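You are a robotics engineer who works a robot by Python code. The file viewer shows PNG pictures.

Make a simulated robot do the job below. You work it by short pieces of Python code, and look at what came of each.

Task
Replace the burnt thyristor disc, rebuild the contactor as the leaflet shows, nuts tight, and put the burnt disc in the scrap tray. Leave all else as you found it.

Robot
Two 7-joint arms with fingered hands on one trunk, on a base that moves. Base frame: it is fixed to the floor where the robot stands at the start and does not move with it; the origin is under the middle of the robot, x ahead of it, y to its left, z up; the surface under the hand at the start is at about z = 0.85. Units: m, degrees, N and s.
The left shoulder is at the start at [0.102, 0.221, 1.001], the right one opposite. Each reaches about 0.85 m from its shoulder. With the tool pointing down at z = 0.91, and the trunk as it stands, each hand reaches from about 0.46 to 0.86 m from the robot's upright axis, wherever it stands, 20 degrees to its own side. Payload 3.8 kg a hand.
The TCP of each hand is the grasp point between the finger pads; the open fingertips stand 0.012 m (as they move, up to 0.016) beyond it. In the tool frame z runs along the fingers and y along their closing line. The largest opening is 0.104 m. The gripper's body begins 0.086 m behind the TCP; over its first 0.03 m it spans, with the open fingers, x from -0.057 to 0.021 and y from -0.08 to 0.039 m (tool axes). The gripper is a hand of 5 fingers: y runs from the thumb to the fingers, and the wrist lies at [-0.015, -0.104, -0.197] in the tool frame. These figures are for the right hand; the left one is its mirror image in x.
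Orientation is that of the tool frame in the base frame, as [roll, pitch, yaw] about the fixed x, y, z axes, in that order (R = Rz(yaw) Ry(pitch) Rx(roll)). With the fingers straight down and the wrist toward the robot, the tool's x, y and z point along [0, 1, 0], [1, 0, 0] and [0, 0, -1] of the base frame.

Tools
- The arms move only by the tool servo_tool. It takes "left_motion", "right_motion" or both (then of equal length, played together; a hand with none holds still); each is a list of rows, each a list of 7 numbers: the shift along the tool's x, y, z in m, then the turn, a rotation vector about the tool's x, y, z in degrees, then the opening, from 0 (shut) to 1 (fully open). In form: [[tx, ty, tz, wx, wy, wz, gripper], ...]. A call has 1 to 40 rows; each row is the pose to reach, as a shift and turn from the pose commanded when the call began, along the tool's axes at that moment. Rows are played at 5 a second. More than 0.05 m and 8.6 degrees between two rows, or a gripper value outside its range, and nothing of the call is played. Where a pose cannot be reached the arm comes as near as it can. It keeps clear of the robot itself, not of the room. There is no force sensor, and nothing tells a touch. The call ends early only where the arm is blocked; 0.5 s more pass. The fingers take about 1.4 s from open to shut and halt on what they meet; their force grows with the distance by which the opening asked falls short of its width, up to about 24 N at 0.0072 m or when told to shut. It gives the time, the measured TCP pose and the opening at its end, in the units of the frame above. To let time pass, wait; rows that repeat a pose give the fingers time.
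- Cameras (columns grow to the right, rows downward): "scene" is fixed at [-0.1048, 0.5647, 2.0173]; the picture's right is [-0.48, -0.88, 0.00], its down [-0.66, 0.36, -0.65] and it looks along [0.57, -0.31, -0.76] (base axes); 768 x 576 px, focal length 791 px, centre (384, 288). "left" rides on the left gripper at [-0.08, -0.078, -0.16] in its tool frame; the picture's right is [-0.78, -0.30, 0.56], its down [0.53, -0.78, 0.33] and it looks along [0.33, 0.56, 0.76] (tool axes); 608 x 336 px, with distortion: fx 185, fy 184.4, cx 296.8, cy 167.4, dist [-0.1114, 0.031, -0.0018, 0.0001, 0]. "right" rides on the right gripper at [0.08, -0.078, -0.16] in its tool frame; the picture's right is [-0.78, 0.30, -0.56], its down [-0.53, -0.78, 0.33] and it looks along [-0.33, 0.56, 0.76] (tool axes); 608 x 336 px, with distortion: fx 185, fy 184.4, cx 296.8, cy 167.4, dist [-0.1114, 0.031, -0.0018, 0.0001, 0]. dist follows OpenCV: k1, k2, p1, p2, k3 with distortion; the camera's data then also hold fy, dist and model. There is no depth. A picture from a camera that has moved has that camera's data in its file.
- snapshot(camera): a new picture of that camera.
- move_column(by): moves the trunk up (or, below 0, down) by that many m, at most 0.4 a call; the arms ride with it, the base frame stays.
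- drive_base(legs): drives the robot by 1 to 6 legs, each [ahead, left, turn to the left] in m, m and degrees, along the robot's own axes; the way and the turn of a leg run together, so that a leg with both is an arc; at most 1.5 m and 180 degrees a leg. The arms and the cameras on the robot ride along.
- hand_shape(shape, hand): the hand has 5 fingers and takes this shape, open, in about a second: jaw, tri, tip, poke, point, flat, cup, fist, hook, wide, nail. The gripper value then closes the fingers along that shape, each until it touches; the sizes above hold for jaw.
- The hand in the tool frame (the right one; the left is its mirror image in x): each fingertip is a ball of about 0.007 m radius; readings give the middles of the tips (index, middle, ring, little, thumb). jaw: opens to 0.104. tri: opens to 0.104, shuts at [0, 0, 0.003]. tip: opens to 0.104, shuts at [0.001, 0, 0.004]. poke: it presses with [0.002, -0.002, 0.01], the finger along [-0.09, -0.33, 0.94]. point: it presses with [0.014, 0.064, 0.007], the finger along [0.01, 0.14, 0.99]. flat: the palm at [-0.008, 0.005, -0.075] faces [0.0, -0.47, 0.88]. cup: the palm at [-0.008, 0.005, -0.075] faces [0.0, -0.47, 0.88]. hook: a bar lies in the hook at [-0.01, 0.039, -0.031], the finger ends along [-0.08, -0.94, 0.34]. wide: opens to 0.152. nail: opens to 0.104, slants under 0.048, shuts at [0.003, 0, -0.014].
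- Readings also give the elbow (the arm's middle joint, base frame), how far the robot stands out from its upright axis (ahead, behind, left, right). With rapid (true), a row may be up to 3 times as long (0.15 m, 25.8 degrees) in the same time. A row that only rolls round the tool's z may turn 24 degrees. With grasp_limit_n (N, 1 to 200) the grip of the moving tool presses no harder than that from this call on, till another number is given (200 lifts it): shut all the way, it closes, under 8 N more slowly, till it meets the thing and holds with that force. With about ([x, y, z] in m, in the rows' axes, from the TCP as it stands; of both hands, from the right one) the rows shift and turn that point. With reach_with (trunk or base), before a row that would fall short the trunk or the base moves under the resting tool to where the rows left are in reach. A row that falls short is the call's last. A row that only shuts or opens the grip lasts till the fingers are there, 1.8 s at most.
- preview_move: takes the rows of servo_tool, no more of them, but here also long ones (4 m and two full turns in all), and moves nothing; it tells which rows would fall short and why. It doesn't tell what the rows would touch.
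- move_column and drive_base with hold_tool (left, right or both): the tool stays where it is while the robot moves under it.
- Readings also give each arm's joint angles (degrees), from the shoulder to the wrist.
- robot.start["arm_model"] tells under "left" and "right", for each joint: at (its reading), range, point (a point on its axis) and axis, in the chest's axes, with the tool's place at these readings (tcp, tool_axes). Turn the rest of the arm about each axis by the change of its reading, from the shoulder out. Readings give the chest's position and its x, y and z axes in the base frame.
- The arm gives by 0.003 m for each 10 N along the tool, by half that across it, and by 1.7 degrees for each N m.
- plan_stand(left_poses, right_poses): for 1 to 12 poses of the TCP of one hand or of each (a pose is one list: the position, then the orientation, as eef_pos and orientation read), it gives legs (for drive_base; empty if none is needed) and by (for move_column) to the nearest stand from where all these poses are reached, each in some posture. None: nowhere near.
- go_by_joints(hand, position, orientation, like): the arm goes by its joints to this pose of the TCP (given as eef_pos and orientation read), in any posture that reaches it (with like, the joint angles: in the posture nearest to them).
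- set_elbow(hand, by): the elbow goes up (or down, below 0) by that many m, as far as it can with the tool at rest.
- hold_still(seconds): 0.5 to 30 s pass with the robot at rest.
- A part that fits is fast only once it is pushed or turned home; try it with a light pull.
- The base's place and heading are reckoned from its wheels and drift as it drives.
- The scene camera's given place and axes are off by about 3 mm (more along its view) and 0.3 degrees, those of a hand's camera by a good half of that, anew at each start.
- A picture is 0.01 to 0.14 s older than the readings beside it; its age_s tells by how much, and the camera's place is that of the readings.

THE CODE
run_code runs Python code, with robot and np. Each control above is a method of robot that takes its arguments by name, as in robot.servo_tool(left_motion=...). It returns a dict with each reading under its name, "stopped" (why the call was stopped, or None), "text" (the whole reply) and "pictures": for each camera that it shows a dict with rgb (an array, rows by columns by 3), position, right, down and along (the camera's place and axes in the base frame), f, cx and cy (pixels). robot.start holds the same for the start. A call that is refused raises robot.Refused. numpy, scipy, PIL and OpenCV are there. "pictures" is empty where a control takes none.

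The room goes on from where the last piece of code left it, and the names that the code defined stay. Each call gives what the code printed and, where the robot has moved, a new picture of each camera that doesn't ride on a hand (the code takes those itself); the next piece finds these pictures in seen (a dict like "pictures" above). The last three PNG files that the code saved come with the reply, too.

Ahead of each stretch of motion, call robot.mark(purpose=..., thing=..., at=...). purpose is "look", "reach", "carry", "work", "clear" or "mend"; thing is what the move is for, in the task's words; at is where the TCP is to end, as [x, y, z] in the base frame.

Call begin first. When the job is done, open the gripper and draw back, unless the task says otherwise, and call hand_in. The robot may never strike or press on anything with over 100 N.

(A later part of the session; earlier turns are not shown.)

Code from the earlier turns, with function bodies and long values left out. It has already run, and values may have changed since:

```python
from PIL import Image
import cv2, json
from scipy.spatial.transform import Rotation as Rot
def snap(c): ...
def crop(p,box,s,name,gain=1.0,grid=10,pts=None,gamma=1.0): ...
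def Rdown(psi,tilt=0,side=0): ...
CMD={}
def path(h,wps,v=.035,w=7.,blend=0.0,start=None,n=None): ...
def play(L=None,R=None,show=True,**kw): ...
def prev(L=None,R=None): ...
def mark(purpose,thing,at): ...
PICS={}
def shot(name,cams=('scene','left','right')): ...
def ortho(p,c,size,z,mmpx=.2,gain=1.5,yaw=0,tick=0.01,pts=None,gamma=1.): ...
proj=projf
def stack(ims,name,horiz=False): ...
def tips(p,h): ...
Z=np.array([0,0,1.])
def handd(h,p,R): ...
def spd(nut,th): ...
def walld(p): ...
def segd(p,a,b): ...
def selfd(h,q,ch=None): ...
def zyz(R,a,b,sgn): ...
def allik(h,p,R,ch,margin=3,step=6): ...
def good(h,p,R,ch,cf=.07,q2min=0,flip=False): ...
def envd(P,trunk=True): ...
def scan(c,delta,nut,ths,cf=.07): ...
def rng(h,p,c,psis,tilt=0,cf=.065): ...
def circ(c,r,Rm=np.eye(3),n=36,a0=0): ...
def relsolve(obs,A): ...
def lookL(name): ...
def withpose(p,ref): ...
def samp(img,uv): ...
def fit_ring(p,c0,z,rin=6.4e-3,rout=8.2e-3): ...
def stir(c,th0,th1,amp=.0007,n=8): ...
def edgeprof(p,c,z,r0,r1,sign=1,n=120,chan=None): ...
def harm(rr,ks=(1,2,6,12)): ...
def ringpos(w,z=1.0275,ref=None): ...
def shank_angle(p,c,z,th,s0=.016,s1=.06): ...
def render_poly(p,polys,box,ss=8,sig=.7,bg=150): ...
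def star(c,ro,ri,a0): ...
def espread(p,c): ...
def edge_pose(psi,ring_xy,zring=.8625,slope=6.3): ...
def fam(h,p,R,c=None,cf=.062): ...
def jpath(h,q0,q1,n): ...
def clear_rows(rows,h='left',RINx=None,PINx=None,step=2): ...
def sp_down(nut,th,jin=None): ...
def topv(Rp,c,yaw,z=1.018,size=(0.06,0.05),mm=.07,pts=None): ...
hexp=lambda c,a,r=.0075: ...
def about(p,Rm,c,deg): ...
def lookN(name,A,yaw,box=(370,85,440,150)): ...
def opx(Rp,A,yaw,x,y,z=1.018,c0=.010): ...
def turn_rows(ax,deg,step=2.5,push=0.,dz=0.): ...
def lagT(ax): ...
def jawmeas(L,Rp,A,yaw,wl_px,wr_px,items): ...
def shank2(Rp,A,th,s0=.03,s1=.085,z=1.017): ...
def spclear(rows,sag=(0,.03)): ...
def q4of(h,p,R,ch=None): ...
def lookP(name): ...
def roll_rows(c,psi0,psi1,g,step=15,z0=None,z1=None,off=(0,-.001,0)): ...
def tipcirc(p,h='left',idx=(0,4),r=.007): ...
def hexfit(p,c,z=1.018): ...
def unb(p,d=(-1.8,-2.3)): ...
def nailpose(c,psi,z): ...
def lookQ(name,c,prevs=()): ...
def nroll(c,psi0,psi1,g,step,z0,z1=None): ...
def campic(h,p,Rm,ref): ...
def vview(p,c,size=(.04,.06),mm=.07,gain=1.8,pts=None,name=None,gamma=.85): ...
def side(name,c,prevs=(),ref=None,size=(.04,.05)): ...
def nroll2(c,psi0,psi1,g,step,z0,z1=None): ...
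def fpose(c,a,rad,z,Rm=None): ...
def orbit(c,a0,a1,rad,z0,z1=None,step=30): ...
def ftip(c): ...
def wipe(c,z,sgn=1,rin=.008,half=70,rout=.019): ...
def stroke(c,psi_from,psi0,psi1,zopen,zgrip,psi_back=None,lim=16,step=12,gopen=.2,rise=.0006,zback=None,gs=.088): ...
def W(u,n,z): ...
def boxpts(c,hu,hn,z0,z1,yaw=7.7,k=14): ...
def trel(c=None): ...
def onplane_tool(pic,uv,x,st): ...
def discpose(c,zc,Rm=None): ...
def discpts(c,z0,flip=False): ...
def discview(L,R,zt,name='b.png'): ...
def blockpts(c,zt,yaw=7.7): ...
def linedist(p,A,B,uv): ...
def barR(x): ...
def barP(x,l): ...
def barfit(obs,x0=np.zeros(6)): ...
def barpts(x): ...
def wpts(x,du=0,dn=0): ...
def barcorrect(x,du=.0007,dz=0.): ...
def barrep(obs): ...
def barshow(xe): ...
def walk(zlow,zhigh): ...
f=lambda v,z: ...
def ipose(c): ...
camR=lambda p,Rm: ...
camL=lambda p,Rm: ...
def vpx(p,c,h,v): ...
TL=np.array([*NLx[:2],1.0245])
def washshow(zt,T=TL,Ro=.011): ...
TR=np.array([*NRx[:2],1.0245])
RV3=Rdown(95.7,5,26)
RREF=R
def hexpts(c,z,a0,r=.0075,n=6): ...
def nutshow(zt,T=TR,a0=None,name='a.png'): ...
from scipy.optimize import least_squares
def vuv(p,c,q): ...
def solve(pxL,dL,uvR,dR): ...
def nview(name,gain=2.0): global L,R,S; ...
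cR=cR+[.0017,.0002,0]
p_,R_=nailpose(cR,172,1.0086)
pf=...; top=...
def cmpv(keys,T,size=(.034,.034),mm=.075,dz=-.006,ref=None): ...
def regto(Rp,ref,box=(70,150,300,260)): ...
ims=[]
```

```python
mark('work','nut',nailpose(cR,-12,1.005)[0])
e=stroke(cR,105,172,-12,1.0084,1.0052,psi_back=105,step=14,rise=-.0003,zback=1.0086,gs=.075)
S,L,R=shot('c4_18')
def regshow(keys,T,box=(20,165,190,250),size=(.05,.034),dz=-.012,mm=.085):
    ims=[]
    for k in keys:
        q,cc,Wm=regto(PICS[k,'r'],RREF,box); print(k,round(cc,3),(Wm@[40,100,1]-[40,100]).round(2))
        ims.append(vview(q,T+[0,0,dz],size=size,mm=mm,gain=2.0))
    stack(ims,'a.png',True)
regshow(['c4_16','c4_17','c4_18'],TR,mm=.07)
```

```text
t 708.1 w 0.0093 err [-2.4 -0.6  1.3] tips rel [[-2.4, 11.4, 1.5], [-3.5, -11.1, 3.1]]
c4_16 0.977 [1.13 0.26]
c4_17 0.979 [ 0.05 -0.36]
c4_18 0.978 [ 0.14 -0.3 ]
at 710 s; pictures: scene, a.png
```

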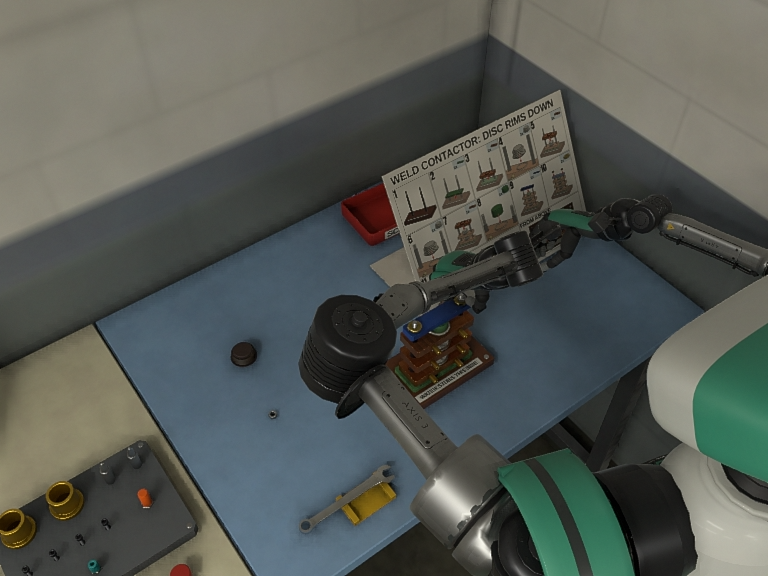

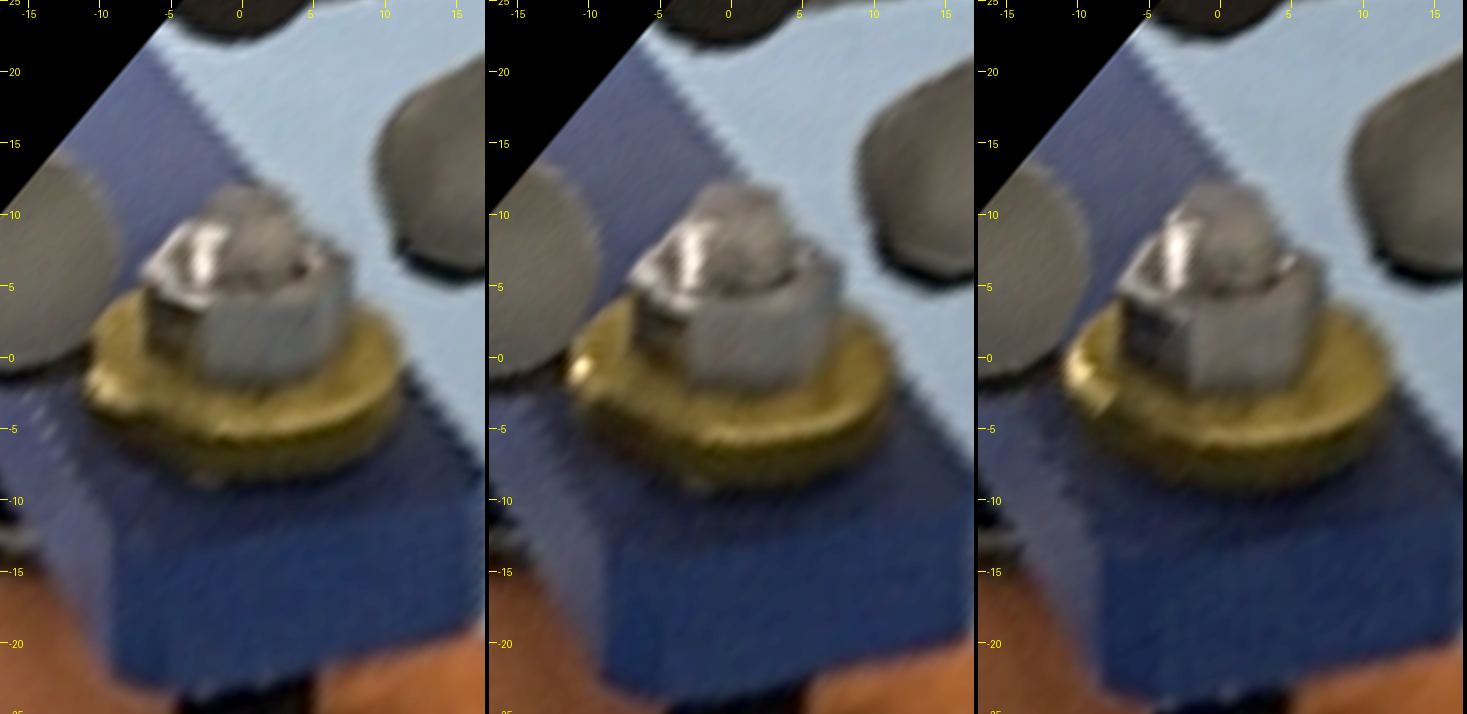

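```python
pr,Rr=CMD['right']
for dp,ps,ti,sd in [((0.605,-.056,.9575),95.7,5,26),((0.605,-.066,.9575),95.7,5,26),((0.605,-.066,.9575),95.7,5,28),((0.6043,-.0761,.9592),95.7,5,26),((0.6043,-.0761,.9592),98,5,22)]:
    p_=np.array(dp); R_=Rdown(ps,ti,sd); cp=campic('right',p_,R_,RREF)
    rows=path('right',[(p_,R_,.15)])
    print(dp,ps,ti,sd,proj(cp,TL).round(0),proj(cp,TR).round(0),cp['position'],'handd %.3f'%handd('right',p_,R_))
print(proj(RREF,TR), Rot.from_matrix(Rr).as_euler('xyz',degrees=True))
ortho(unb(S,(-.5,-.9)),(.615,.386),(.08,.08),.857,mmpx=.15).save('a.png')
```

```text
(0.605, -0.056, 0.9575) 95.7 5 26 [[43. 98.]] [[158. 137.]] [ 0.5126 -0.0637  1.1292] handd 0.076
(0.605, -0.066, 0.9575) 95.7 5 26 [[30. 93.]] [[148. 132.]] [ 0.5126 -0.0737  1.1292] handd 0.077
(0.605, -0.066, 0.9575) 95.7 5 28 [[ 41. 101.]] [[148. 134.]] [ 0.5133 -0.0799  1.1291] handd 0.076
(0.6043, -0.0761, 0.9592) 95.7 5 26 [[22. 89.]] [[140. 128.]] [ 0.5119 -0.0838  1.1309] handd 0.079
(0.6043, -0.0761, 0.9592) 98 5 22 [[13. 64.]] [[144. 117.]] [ 0.5106 -0.0752  1.1303] handd 0.080
[[42.7459 98.343 ]] [174.4403 -25.8937  98.1341]
at 710 s; pictures: a.png
```

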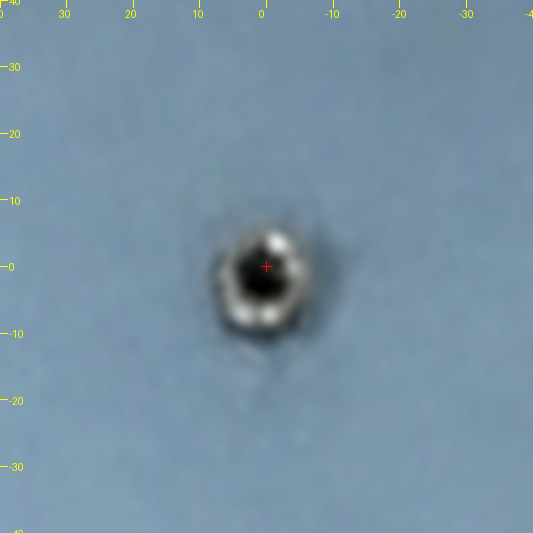

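```python
NL0=np.array([.614,.3865,0])
ph,Rh=nailpose(NL0,76,.870)
p0,R0_=CMD['left']
rowsL=path('left',[(p0+[0,0,.032],None,.2,.013),((.585,.20,1.05),Rdown(95),.2),((.612,.375,.95),Rdown(78),.2),(ph+[0,0,.025],Rh,.2),(ph,Rh,.2,.015)],v=.035,blend=.7)
pv8=np.array([.605,-.060,.9575])
rowsR=[(pr,Rr,.15)]*7+path('right',[(pv8,RV3,.15)],v=.015)
print(len(rowsL),len(rowsR),[round(handd('left',a,b),3) for a,b,c in rowsL],[round(q4of('left',a,b)) for a,b,c in rowsL])
t=prev(L=rowsL,R=rowsR); print(t[:200])
assert t.lower().startswith('every')
mark('reach','nut',ph)
play(L=rowsL,R=rowsR,grasp_limit_n=5)
S,L,R=shot('c4_19'); RREF_R=RREF; RREF=R
ims=[snap('left')['rgb'].astype(float) for k in range(3)]; La=dict(L); La['rgb']=np.mean(ims,0).astype(np.uint8)
stack([crop(L,(260,160,350,240),7,None,gain=1.5),ortho(unb(La),NL0,(.036,.036),.8575,mmpx=.06,tick=.005,gain=2.0,gamma=.8)],'a.png',True)
stack([vview(R,TL,size=(.05,.05)),vview(R,TR,size=(.05,.05))],'b.png',True)
```

```text
17 15 [np.float64(-0.014), np.float64(-0.01), np.float64(0.002), np.float64(0.019), np.float64(0.015), np.float64(0.016), np.float64(0.037), np.float64(0.057), np.float64(0.08), np.float64(0.105), np.float64(0.125), np.float64(0.108), np.float64(0.088), np.float64(0.06), np.float64(0.032), np.float64(0.015), np.float64(0.008)] [99, 99, 100, 104, 108, 110, 112, 113, 112, 110, 108, 104, 99, 95, 91, 89, 89]
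every row is in reach
left fingertips at the last pose, as now bent (base frame): [[0.631, 0.382, 0.883], [0.613, 0.399, 0.917], [0.614, 0.415, 0.926], [0.615, 0.426, 0.932], [0.596, 0.391, 0.885]]
ri
left t=714.7 p=[0.6137 0.3887 0.8718] o=[-179.7   -0.3   76. ] w=0.0208 q=[92, 73, -122, 89, 68, -23, 31] | err mm [-2.  -0.7  1.8] deg [0.4 0.2 0. ]
right t=714.7 p=[ 0.605  -0.0592  0.9591] o=[174.  -25.9  98.1] w=0.0161 q=[69, 33, -79, 80, -110, 36, -144] | err mm [0.  0.8 1.6] deg [ 0.1 -0.4 -0.2]
at 715 s; pictures: scene, a.png, b.png
```

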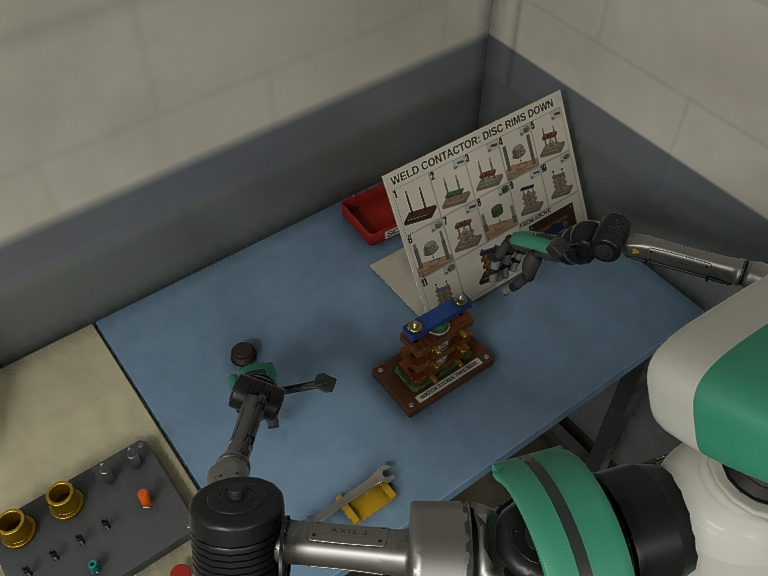

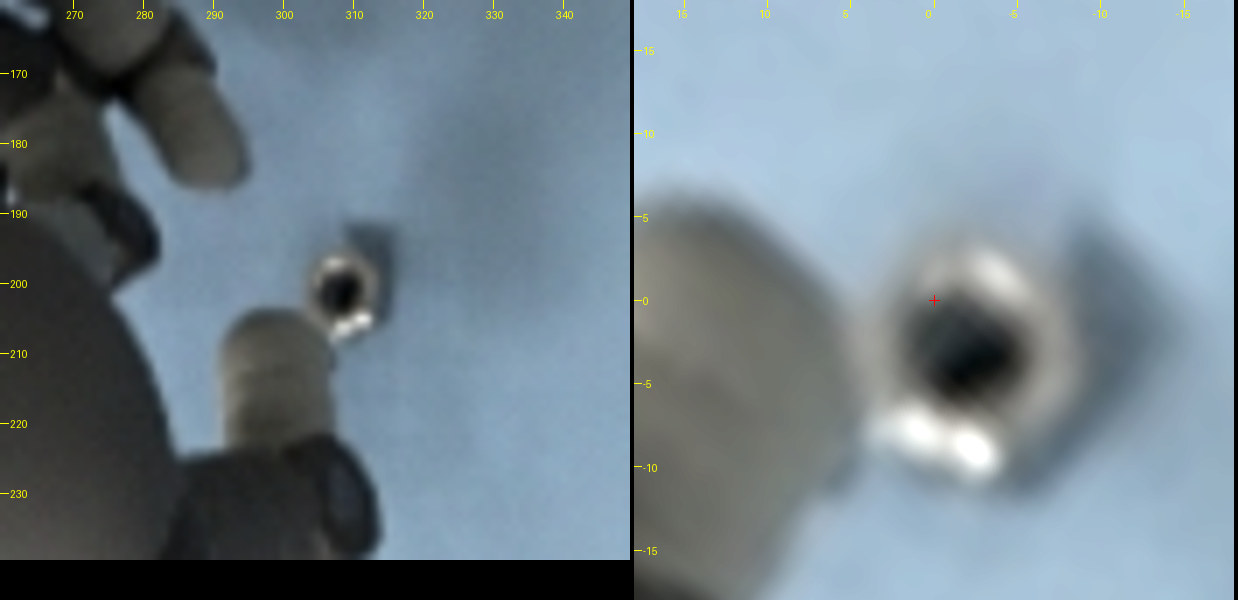

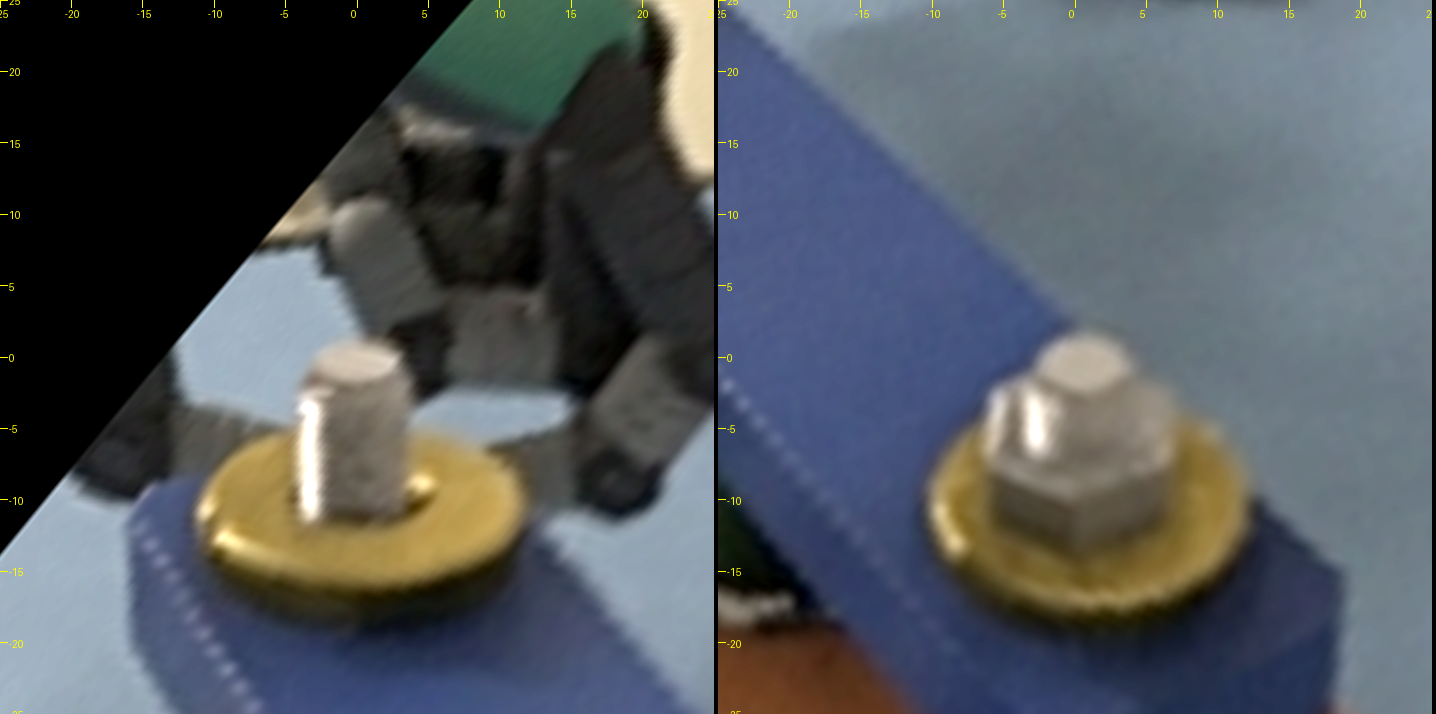

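```python
p0,Rg=CMD['left']
pg=p0+Rg@[-.0027,-.0026,0]; pg[2]=.8475
rows=path('left',[(pg+[0,0,.010],Rdown(75),.2),(pg,Rdown(75),.2,.005)],v=.008,w=5,blend=.4)
t=prev(L=rows); assert t.lower().startswith('every')
mark('reach','nut',pg)
play(L=rows,grasp_limit_n=5)
S,L,R=shot('c4_20')
stack([crop(PICS[k,'l'],(278,175,314,220),12,None,gain=1.6,pts=proj(unb(PICS[k,'l']),tipcirc(PICS[k,'l']))) for k in ('c4_4','c4_5','c4_20')],'a.png',True)
```

```text
left t=716.0 p=[0.612  0.3874 0.8464] o=[-179.9   -0.2   75.3] w=0.0208 q=[88, 71, -122, 86, 67, -20, 33] | err mm [-0.6  0.  -1.1] deg [0.2 0.  0.3]
at 716 s; pictures: scene, a.png
```

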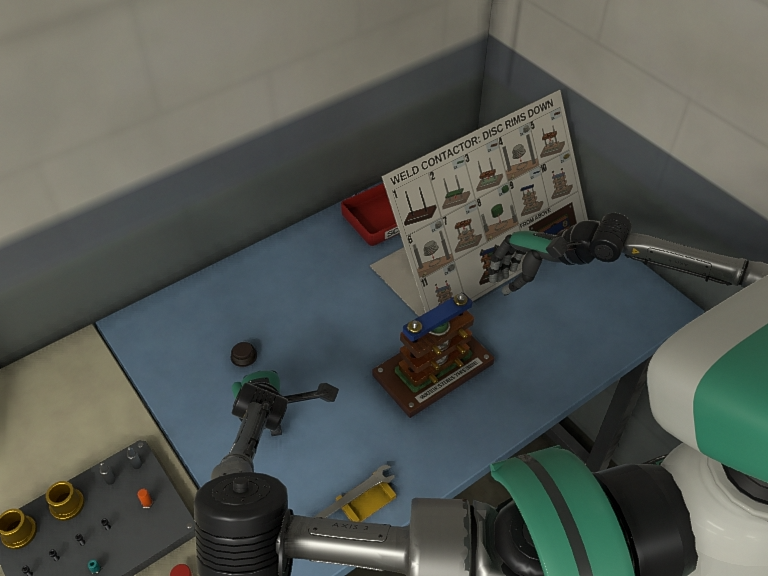

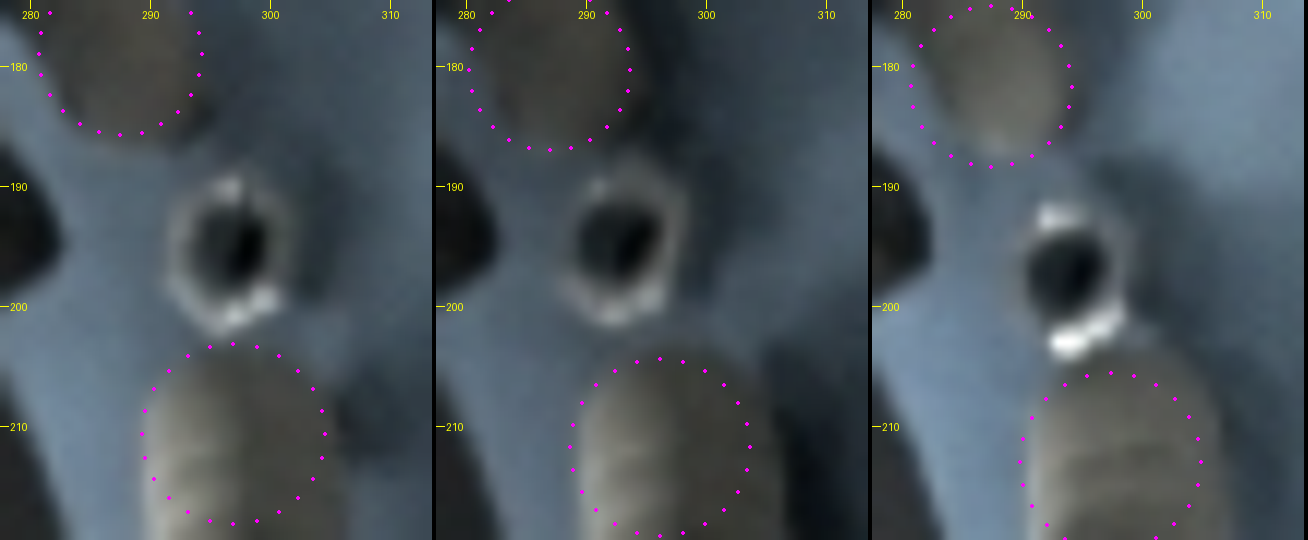

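```python
p0,Rg=CMD['left']
p1=p0+Rg@[0.0,-.0013,0]; p1[2]=.8455
p2=p1.copy(); p2[2]=.843
mark('reach','nut',p2)
play(L=[(p1,Rg,.2),(p2,Rg,.2)],grasp_limit_n=5)
S,L,R=shot('c4_21',('left',))*3
r=play(L=[(p2,Rg,0.0)],grasp_limit_n=5)
shot('c4_22',('left',))
mark('carry','nut',p2+[0,0,.026])
r=play(L=[(p2+[0,0,dz],Rg,0.0) for dz in (.004,.012,.020,.026)],grasp_limit_n=5)
S,L,R=shot('c4_23'); print(r['left_fingertips'])
stack([crop(PICS[k,'l'],(278,175,314,220),11,None,gain=1.6) for k in ('c4_21','c4_22','c4_23','c4_6')],'a.png',True)
```

```text
left t=717.5 p=[0.6109 0.3865 0.8428] o=[-180.    -0.2   75.3] w=0.0205 q=[88, 70, -122, 86, 66, -19, 34] | err mm [-0.4 -1.2 -0.2] deg [ 0.2 -0.1  0.3]
left t=718.2 p=[0.611  0.3862 0.843 ] o=[-180.    -0.2   75.3] w=0.0114 q=[88, 70, -122, 86, 66, -19, 34] | err mm [-0.3 -1.5  0. ] deg [ 0.2 -0.1  0.3]
left t=719.5 p=[0.6103 0.3866 0.869 ] o=[-180.    -0.3   75.3] w=0.0089 q=[91, 73, -120, 90, 68, -23, 31] | err mm [-1.  -1.1  0. ] deg [ 0.3 -0.1  0.3]
[[-0.0046, 0.012, -0.0139], [0.0093, -0.0032, -0.0568], [0.0254, -0.0061, -0.0639], [0.037, -0.0061, -0.0691], [-0.0035, -0.0127, -0.0145]]
at 719 s; pictures: scene, a.png
```

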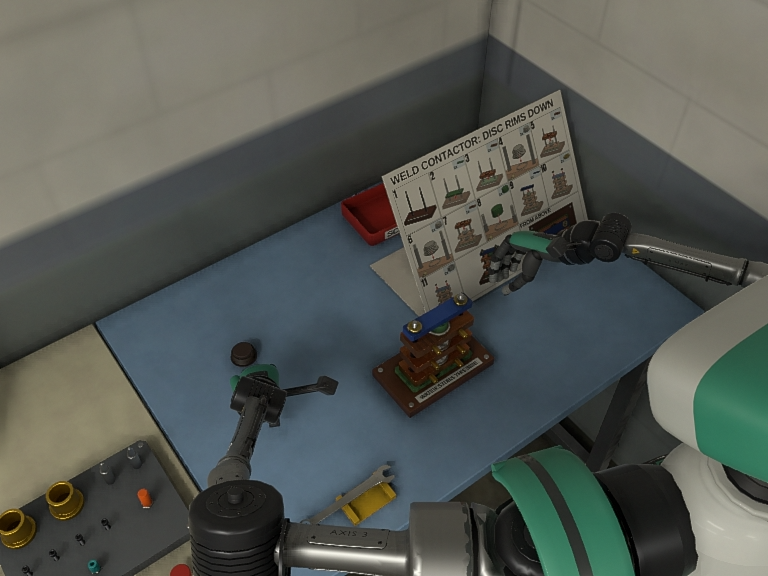

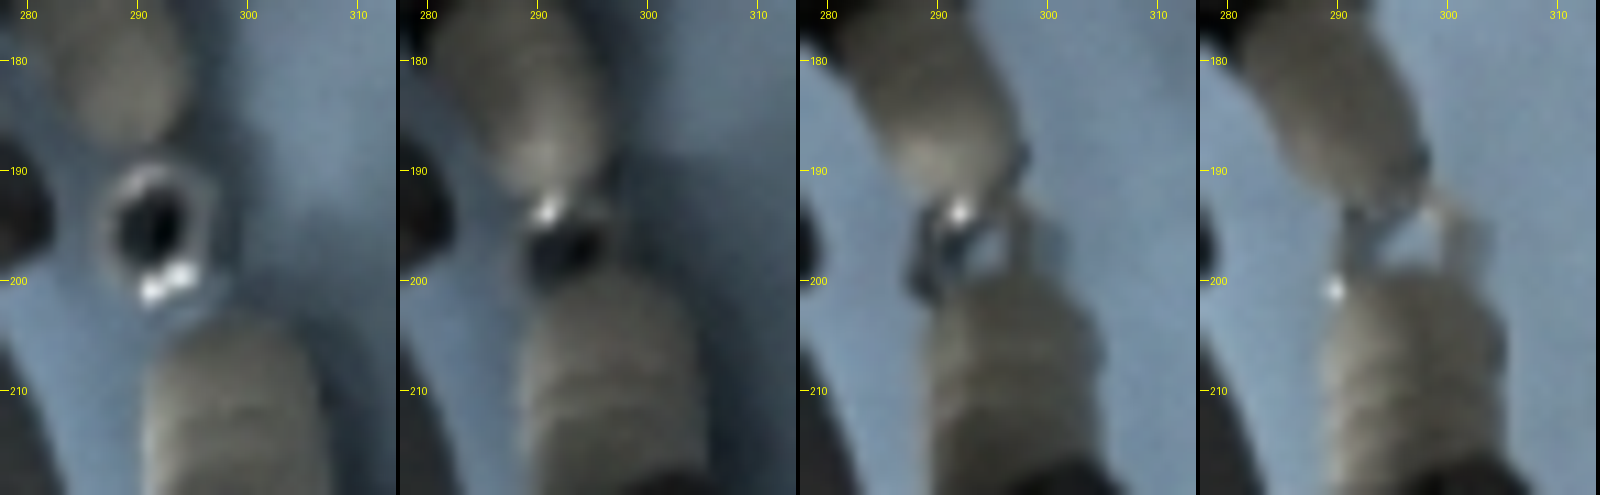

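```python
Rn=Rdown(110); offh=np.array([0,-.002,0])
ph=np.array([*TL[:2],1.0245])-Rn@offh
rows=path('left',[((.605,.37,.95),Rdown(82),0.),((.58,.26,1.04),Rdown(100),0.),(ph+[0.002,0.012,.02],Rn,0.),(ph,Rn,0.,.008)],v=.03,blend=.7)
print(len(rows),[round(handd('left',a,b),3) for a,b,c in rows])
t=prev(L=rows); print(t[:60]); assert t.lower().startswith('every')
mark('carry','nut',ph)
r=play(L=rows,grasp_limit_n=5)
TT=TL
S,L,R=shot('c4_24')
ims=[snap('right')['rgb'].astype(float) for k in range(4)]; Ra=dict(R); Ra['rgb']=np.mean(ims,0).astype(np.uint8)
pts=np.vstack([circ(np.array([*TT[:2],z]),r_,np.eye(3),16) for z,r_ in((1.0245,.003),(1.0135,.011))])
stack([crop(L,(280,180,320,215),16,None,gain=1.8,pts=proj(unb(L),pts)),vview(withpose(Ra,RREF),TL+[0,0,.005],size=(.032,.036),mm=.05,gain=2.0)],'a.png',True)
```

```text
15 [np.float64(0.022), np.float64(0.051), np.float64(0.079), np.float64(0.101), np.float64(0.12), np.float64(0.129), np.float64(0.111), np.float64(0.091), np.float64(0.066), np.float64(0.04), np.float64(0.018), np.float64(0.005), np.float64(-0.003), np.float64(-0.01), np.float64(-0.013)]
every row is in reach
left fingertips at the last pose, as n
left t=722.9 p=[0.5569 0.1474 1.0245] o=[-179.9    0.2  109.9] w=0.0086 q=[102, 47, -106, 112, 55, -85, 102] | err mm [-1.4  0.6  0. ] deg [-0.2  0.  -0.1]
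at 723 s; pictures: scene, a.png
```

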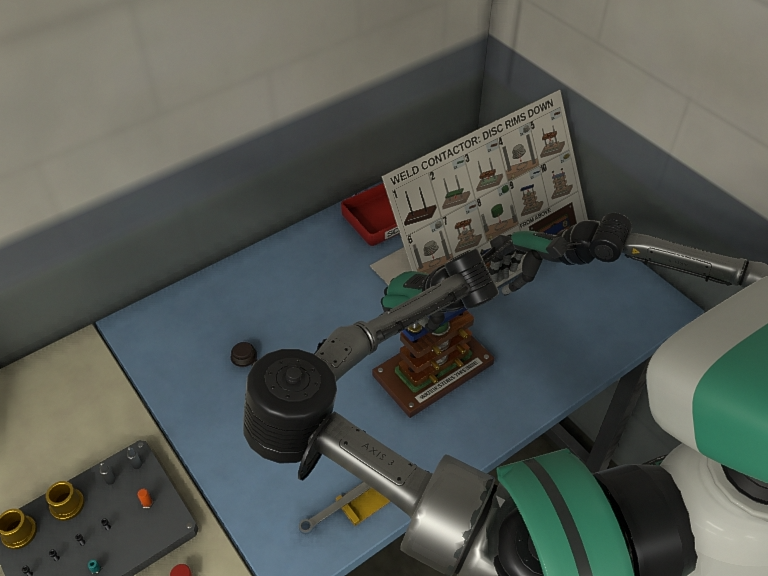

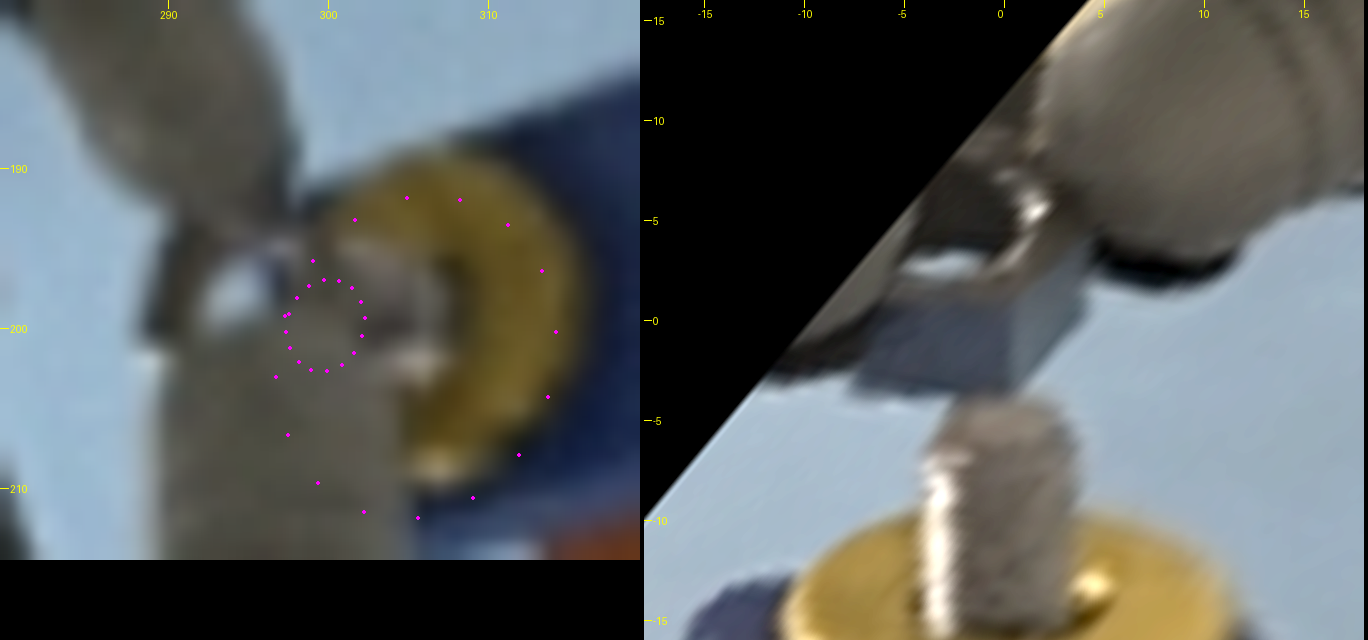

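```python
c5=TL+[0,0,.005]
def solve(pxL,dL,uvR,dR,T):
    f_=lambda X:np.r_[(proj(unb(L),X)[0]+dL-pxL)*1.0,(vuv(RREF,c5,X)+dR-uvR)*2]
    s=least_squares(f_,T+[0,0,.008]); return (s.x-T)*1e3,s.fun
d_,res=solve(np.array([294.8,197.5]),np.array([1.9,-2.3]),np.array([-2.9,2.9]),np.array([-.15,-.7]),TL); print(d_,res)
print((tips(L,'left')[[0,4]]-TL)*1e3)
```

```text
[-1.8799  3.4095  7.6924] [0.0409 0.9178 0.4491 0.1054]
[[ 10.1861   1.3476  13.6955]
 [-12.0381  -6.5854  15.2364]]
at 723 s; pictures: none, as the robot has not moved
```

```python
p0,R0_=CMD['left']
nc=TL+np.array([-1.8,3.0,7.7])/1e3
az=np.radians(255); nn=np.array([np.sin(.3)*np.cos(az),np.sin(.3)*np.sin(az),np.cos(.3)])
axv=np.cross(nn,Z); axv/=np.linalg.norm(axv); Q=Rot.from_rotvec(axv*np.radians(16)).as_matrix()
ncT=np.array([*TL[:2],TL[2]+.0056])
p1=ncT+Q@(p0-nc); R1=Q@R0_
rows=path('left',[(p1,R1,0.)],v=.002,w=5)
t=prev(L=rows); print(t[:60],p1); assert t.lower().startswith('every')
mark('carry','nut',p1)
play(L=rows,grasp_limit_n=5)
nview('c4_25')
print(proj(unb(L),ncT),proj(unb(L),np.array([*TL[:2],1.0135])))
```

```text
every row is in reach
left fingertips at the last pose, as n [0.5595 0.1418 1.0231]
left t=724.4 p=[0.5577 0.1418 1.0229] o=[-170.6   13.1  110.8] w=0.0086 q=[98, 55, -103, 112, 61, -71, 100] | err mm [-1.8  0.  -0.2] deg [-0.1  0.  -0.3]
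[[291.4238 201.3612]] [[296.4358 203.4849]]
at 724 s; pictures: scene, a.png
```

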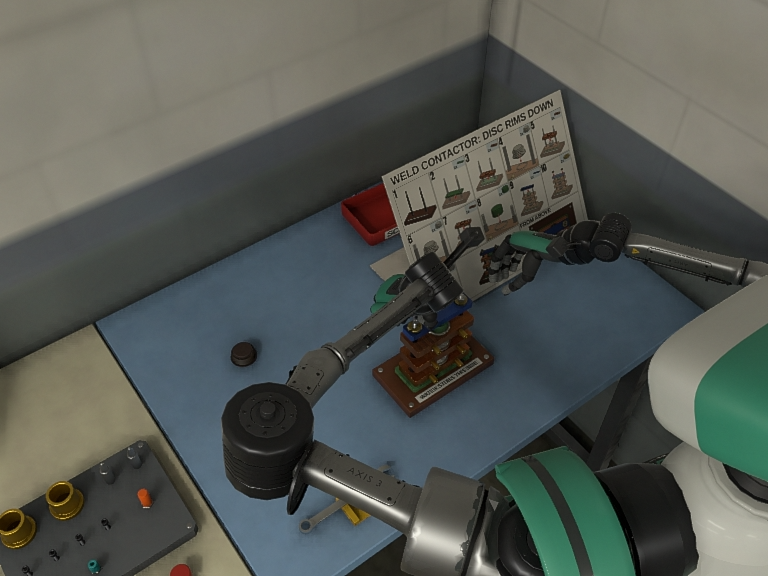

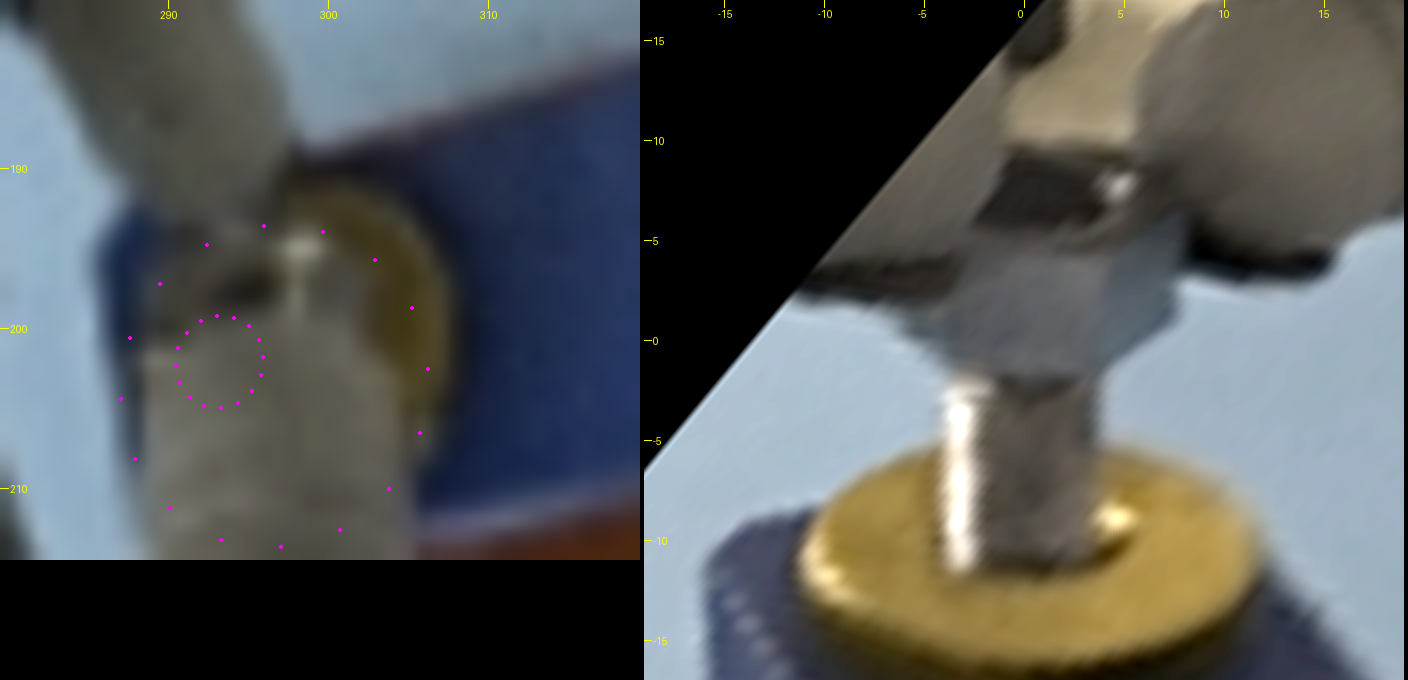

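```python
c5=TL+0
for px in ([294.8,197.5],[294.3,197.9]):
    d_,res=solve(np.array(px),np.array([1.4,-3.1]),np.array([.65,4.25]),np.array([-.15,-.5]),TL); print(d_,res)
Lk=[snap('left') for k in range(3)]; La=dict(L); La['rgb']=np.mean([q['rgb'].astype(float) for q in Lk],0).astype(np.uint8)
barp=np.array([W(u,n,1.010) for u in (.064,) for n in np.linspace(-.016,.016,12)]+[W(u,n,1.010) for u in np.linspace(0,.064,20) for n in (-.016,.016)])
pts=np.vstack([circ(np.array([*TL[:2],1.0135]),.011,np.eye(3),24),barp])
crop(La,(275,175,330,225),14,'a.png',gain=2.2,pts=proj(unb(L),pts)+[1.4,-3.1])
```

```text
[ 0.3391 -2.3289  6.2369] [-0.0068  0.1136  0.0555  0.0075]
[ 0.3837 -1.7259  5.9506] [ 0.0139 -0.2314 -0.1131 -0.0152]
at 724 s; pictures: a.png
```

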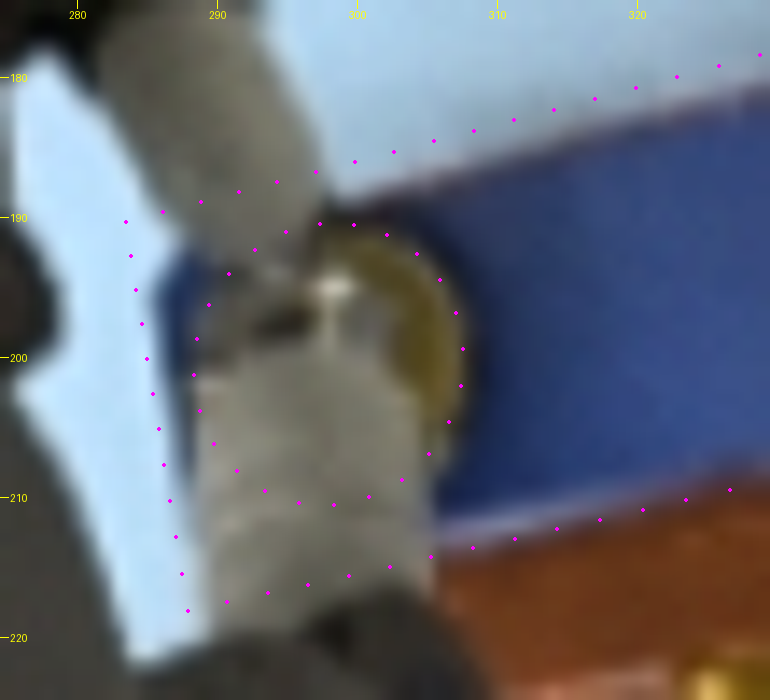

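```python
p0,R1=CMD['left']
pa=p0+[-.0004,.0021,-.0012]
rows=path('left',[(pa,R1,0.)],v=.0015)
mark('carry','nut',pa)
r=play(L=rows,grasp_limit_n=5)
nview('c4_26')
crop(L,(275,175,330,225),14,'b.png',gain=2.2)
```

```text
left t=725.0 p=[0.5579 0.1436 1.0205] o=[-170.5   13.   110.9] w=0.0073 q=[98, 55, -103, 112, 60, -71, 100] | err mm [-1.2 -0.3 -1.4] deg [-0.   0.2 -0.2]
at 725 s; pictures: scene, a.png, b.png
```

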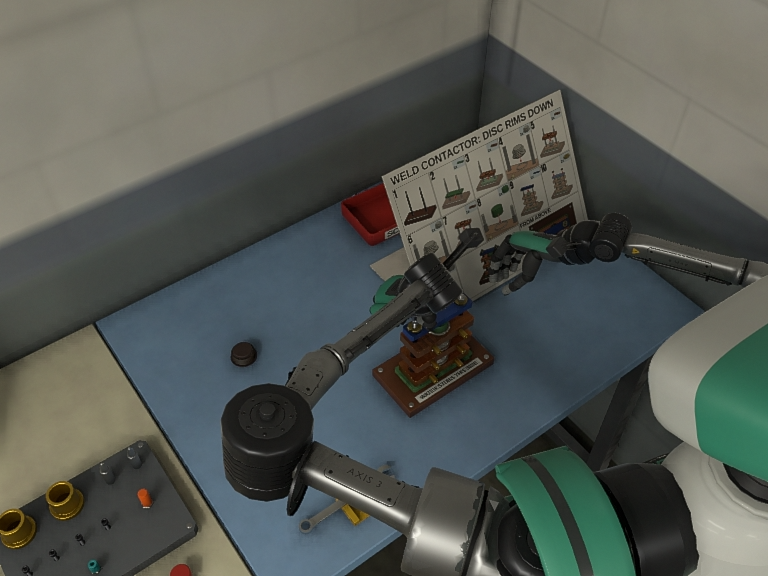

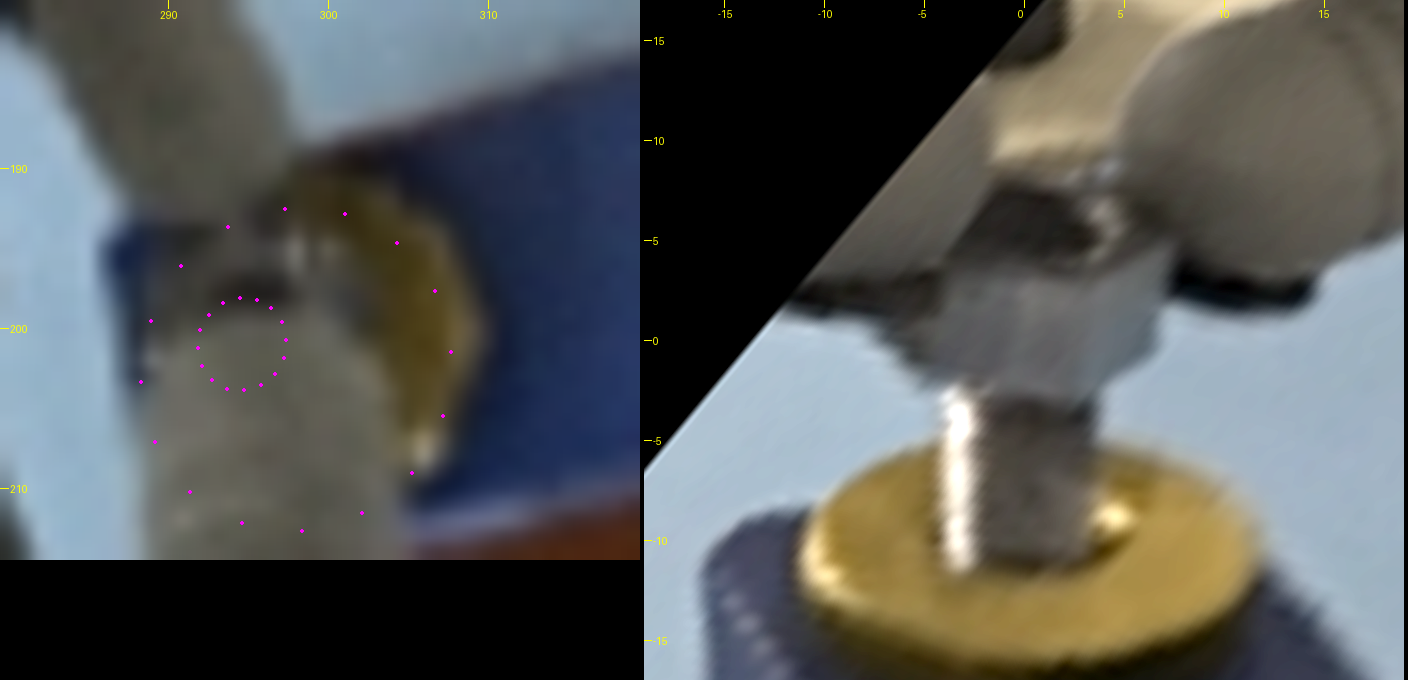

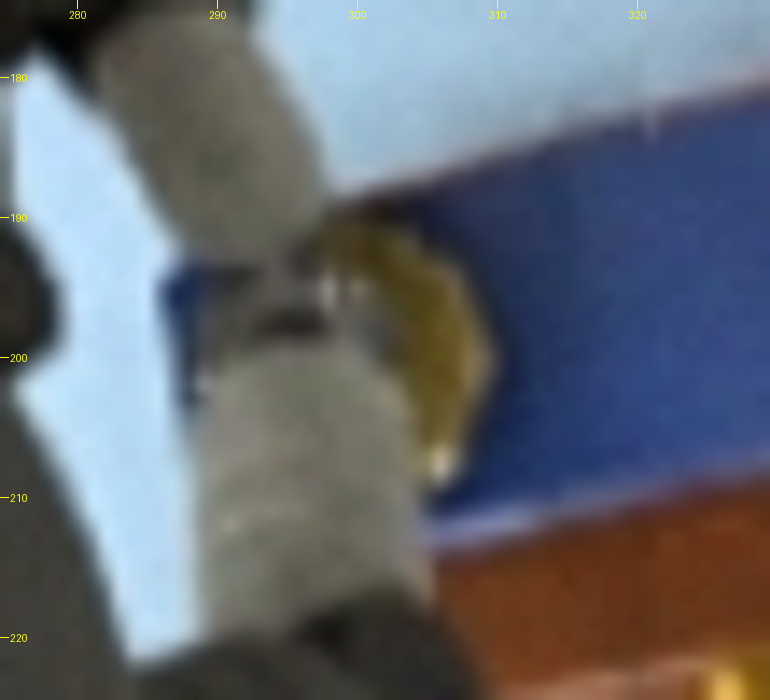

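```python
p0,R1=CMD['left']
pb=p0+[0,.0003,-.0035]
rows=path('left',[(pb,R1,0.)],v=.0016)
mark('carry','nut',pb)
r=play(L=rows,grasp_limit_n=5); print(r['left_fingertips'])
nview('c4_27')
```

```text
left t=726.1 p=[0.5582 0.1425 1.0192] o=[-170.7   13.2  110.9] w=0.0073 q=[98, 55, -103, 113, 60, -70, 101] | err mm [-0.9 -1.7  0.8] deg [-0.1 -0.1 -0.2]
[[-0.0027, 0.0112, -0.0129], [0.0081, -0.0032, -0.0574], [0.0254, -0.0049, -0.0633], [0.037, -0.0061, -0.0691], [-0.0017, -0.0142, -0.0152]]
at 726 s; pictures: scene, a.png
```

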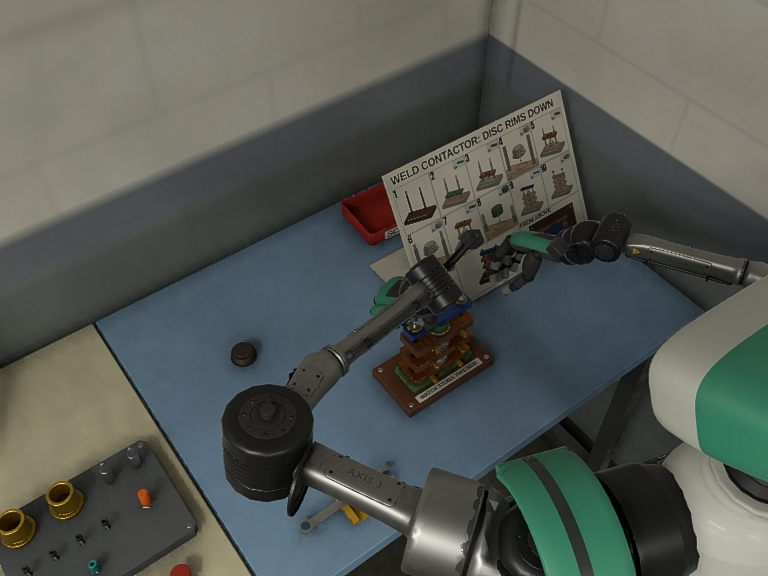

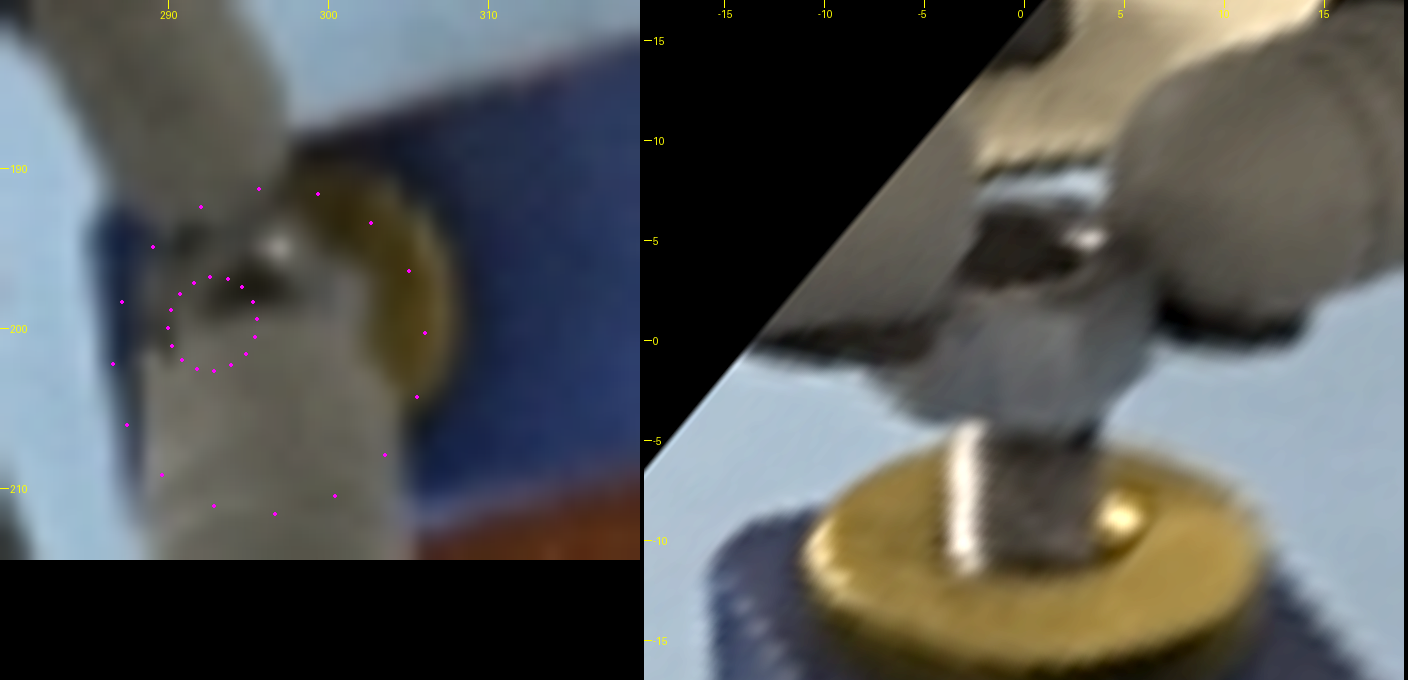

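```python
p0,R1=CMD['left']
pb=p0+[.0002,0,-.0025]
rows=path('left',[(pb,R1,0.)],v=.0014)
mark('carry','nut',pb)
r=play(L=rows,grasp_limit_n=5); print(r['left_fingertips'])
nview('c4_28')
```

```text
left t=726.8 p=[0.559  0.1415 1.0184] o=[-170.7   13.3  110.9] w=0.0074 q=[97, 55, -103, 112, 60, -70, 101] | err mm [-0.3 -2.7  2.5] deg [-0.2 -0.1 -0.2]
[[-0.0035, 0.0102, -0.0144], [0.0081, -0.0032, -0.0574], [0.0254, -0.0049, -0.0633], [0.037, -0.0061, -0.0691], [-0.0031, -0.0143, -0.0148]]
at 727 s; pictures: scene, a.png
```

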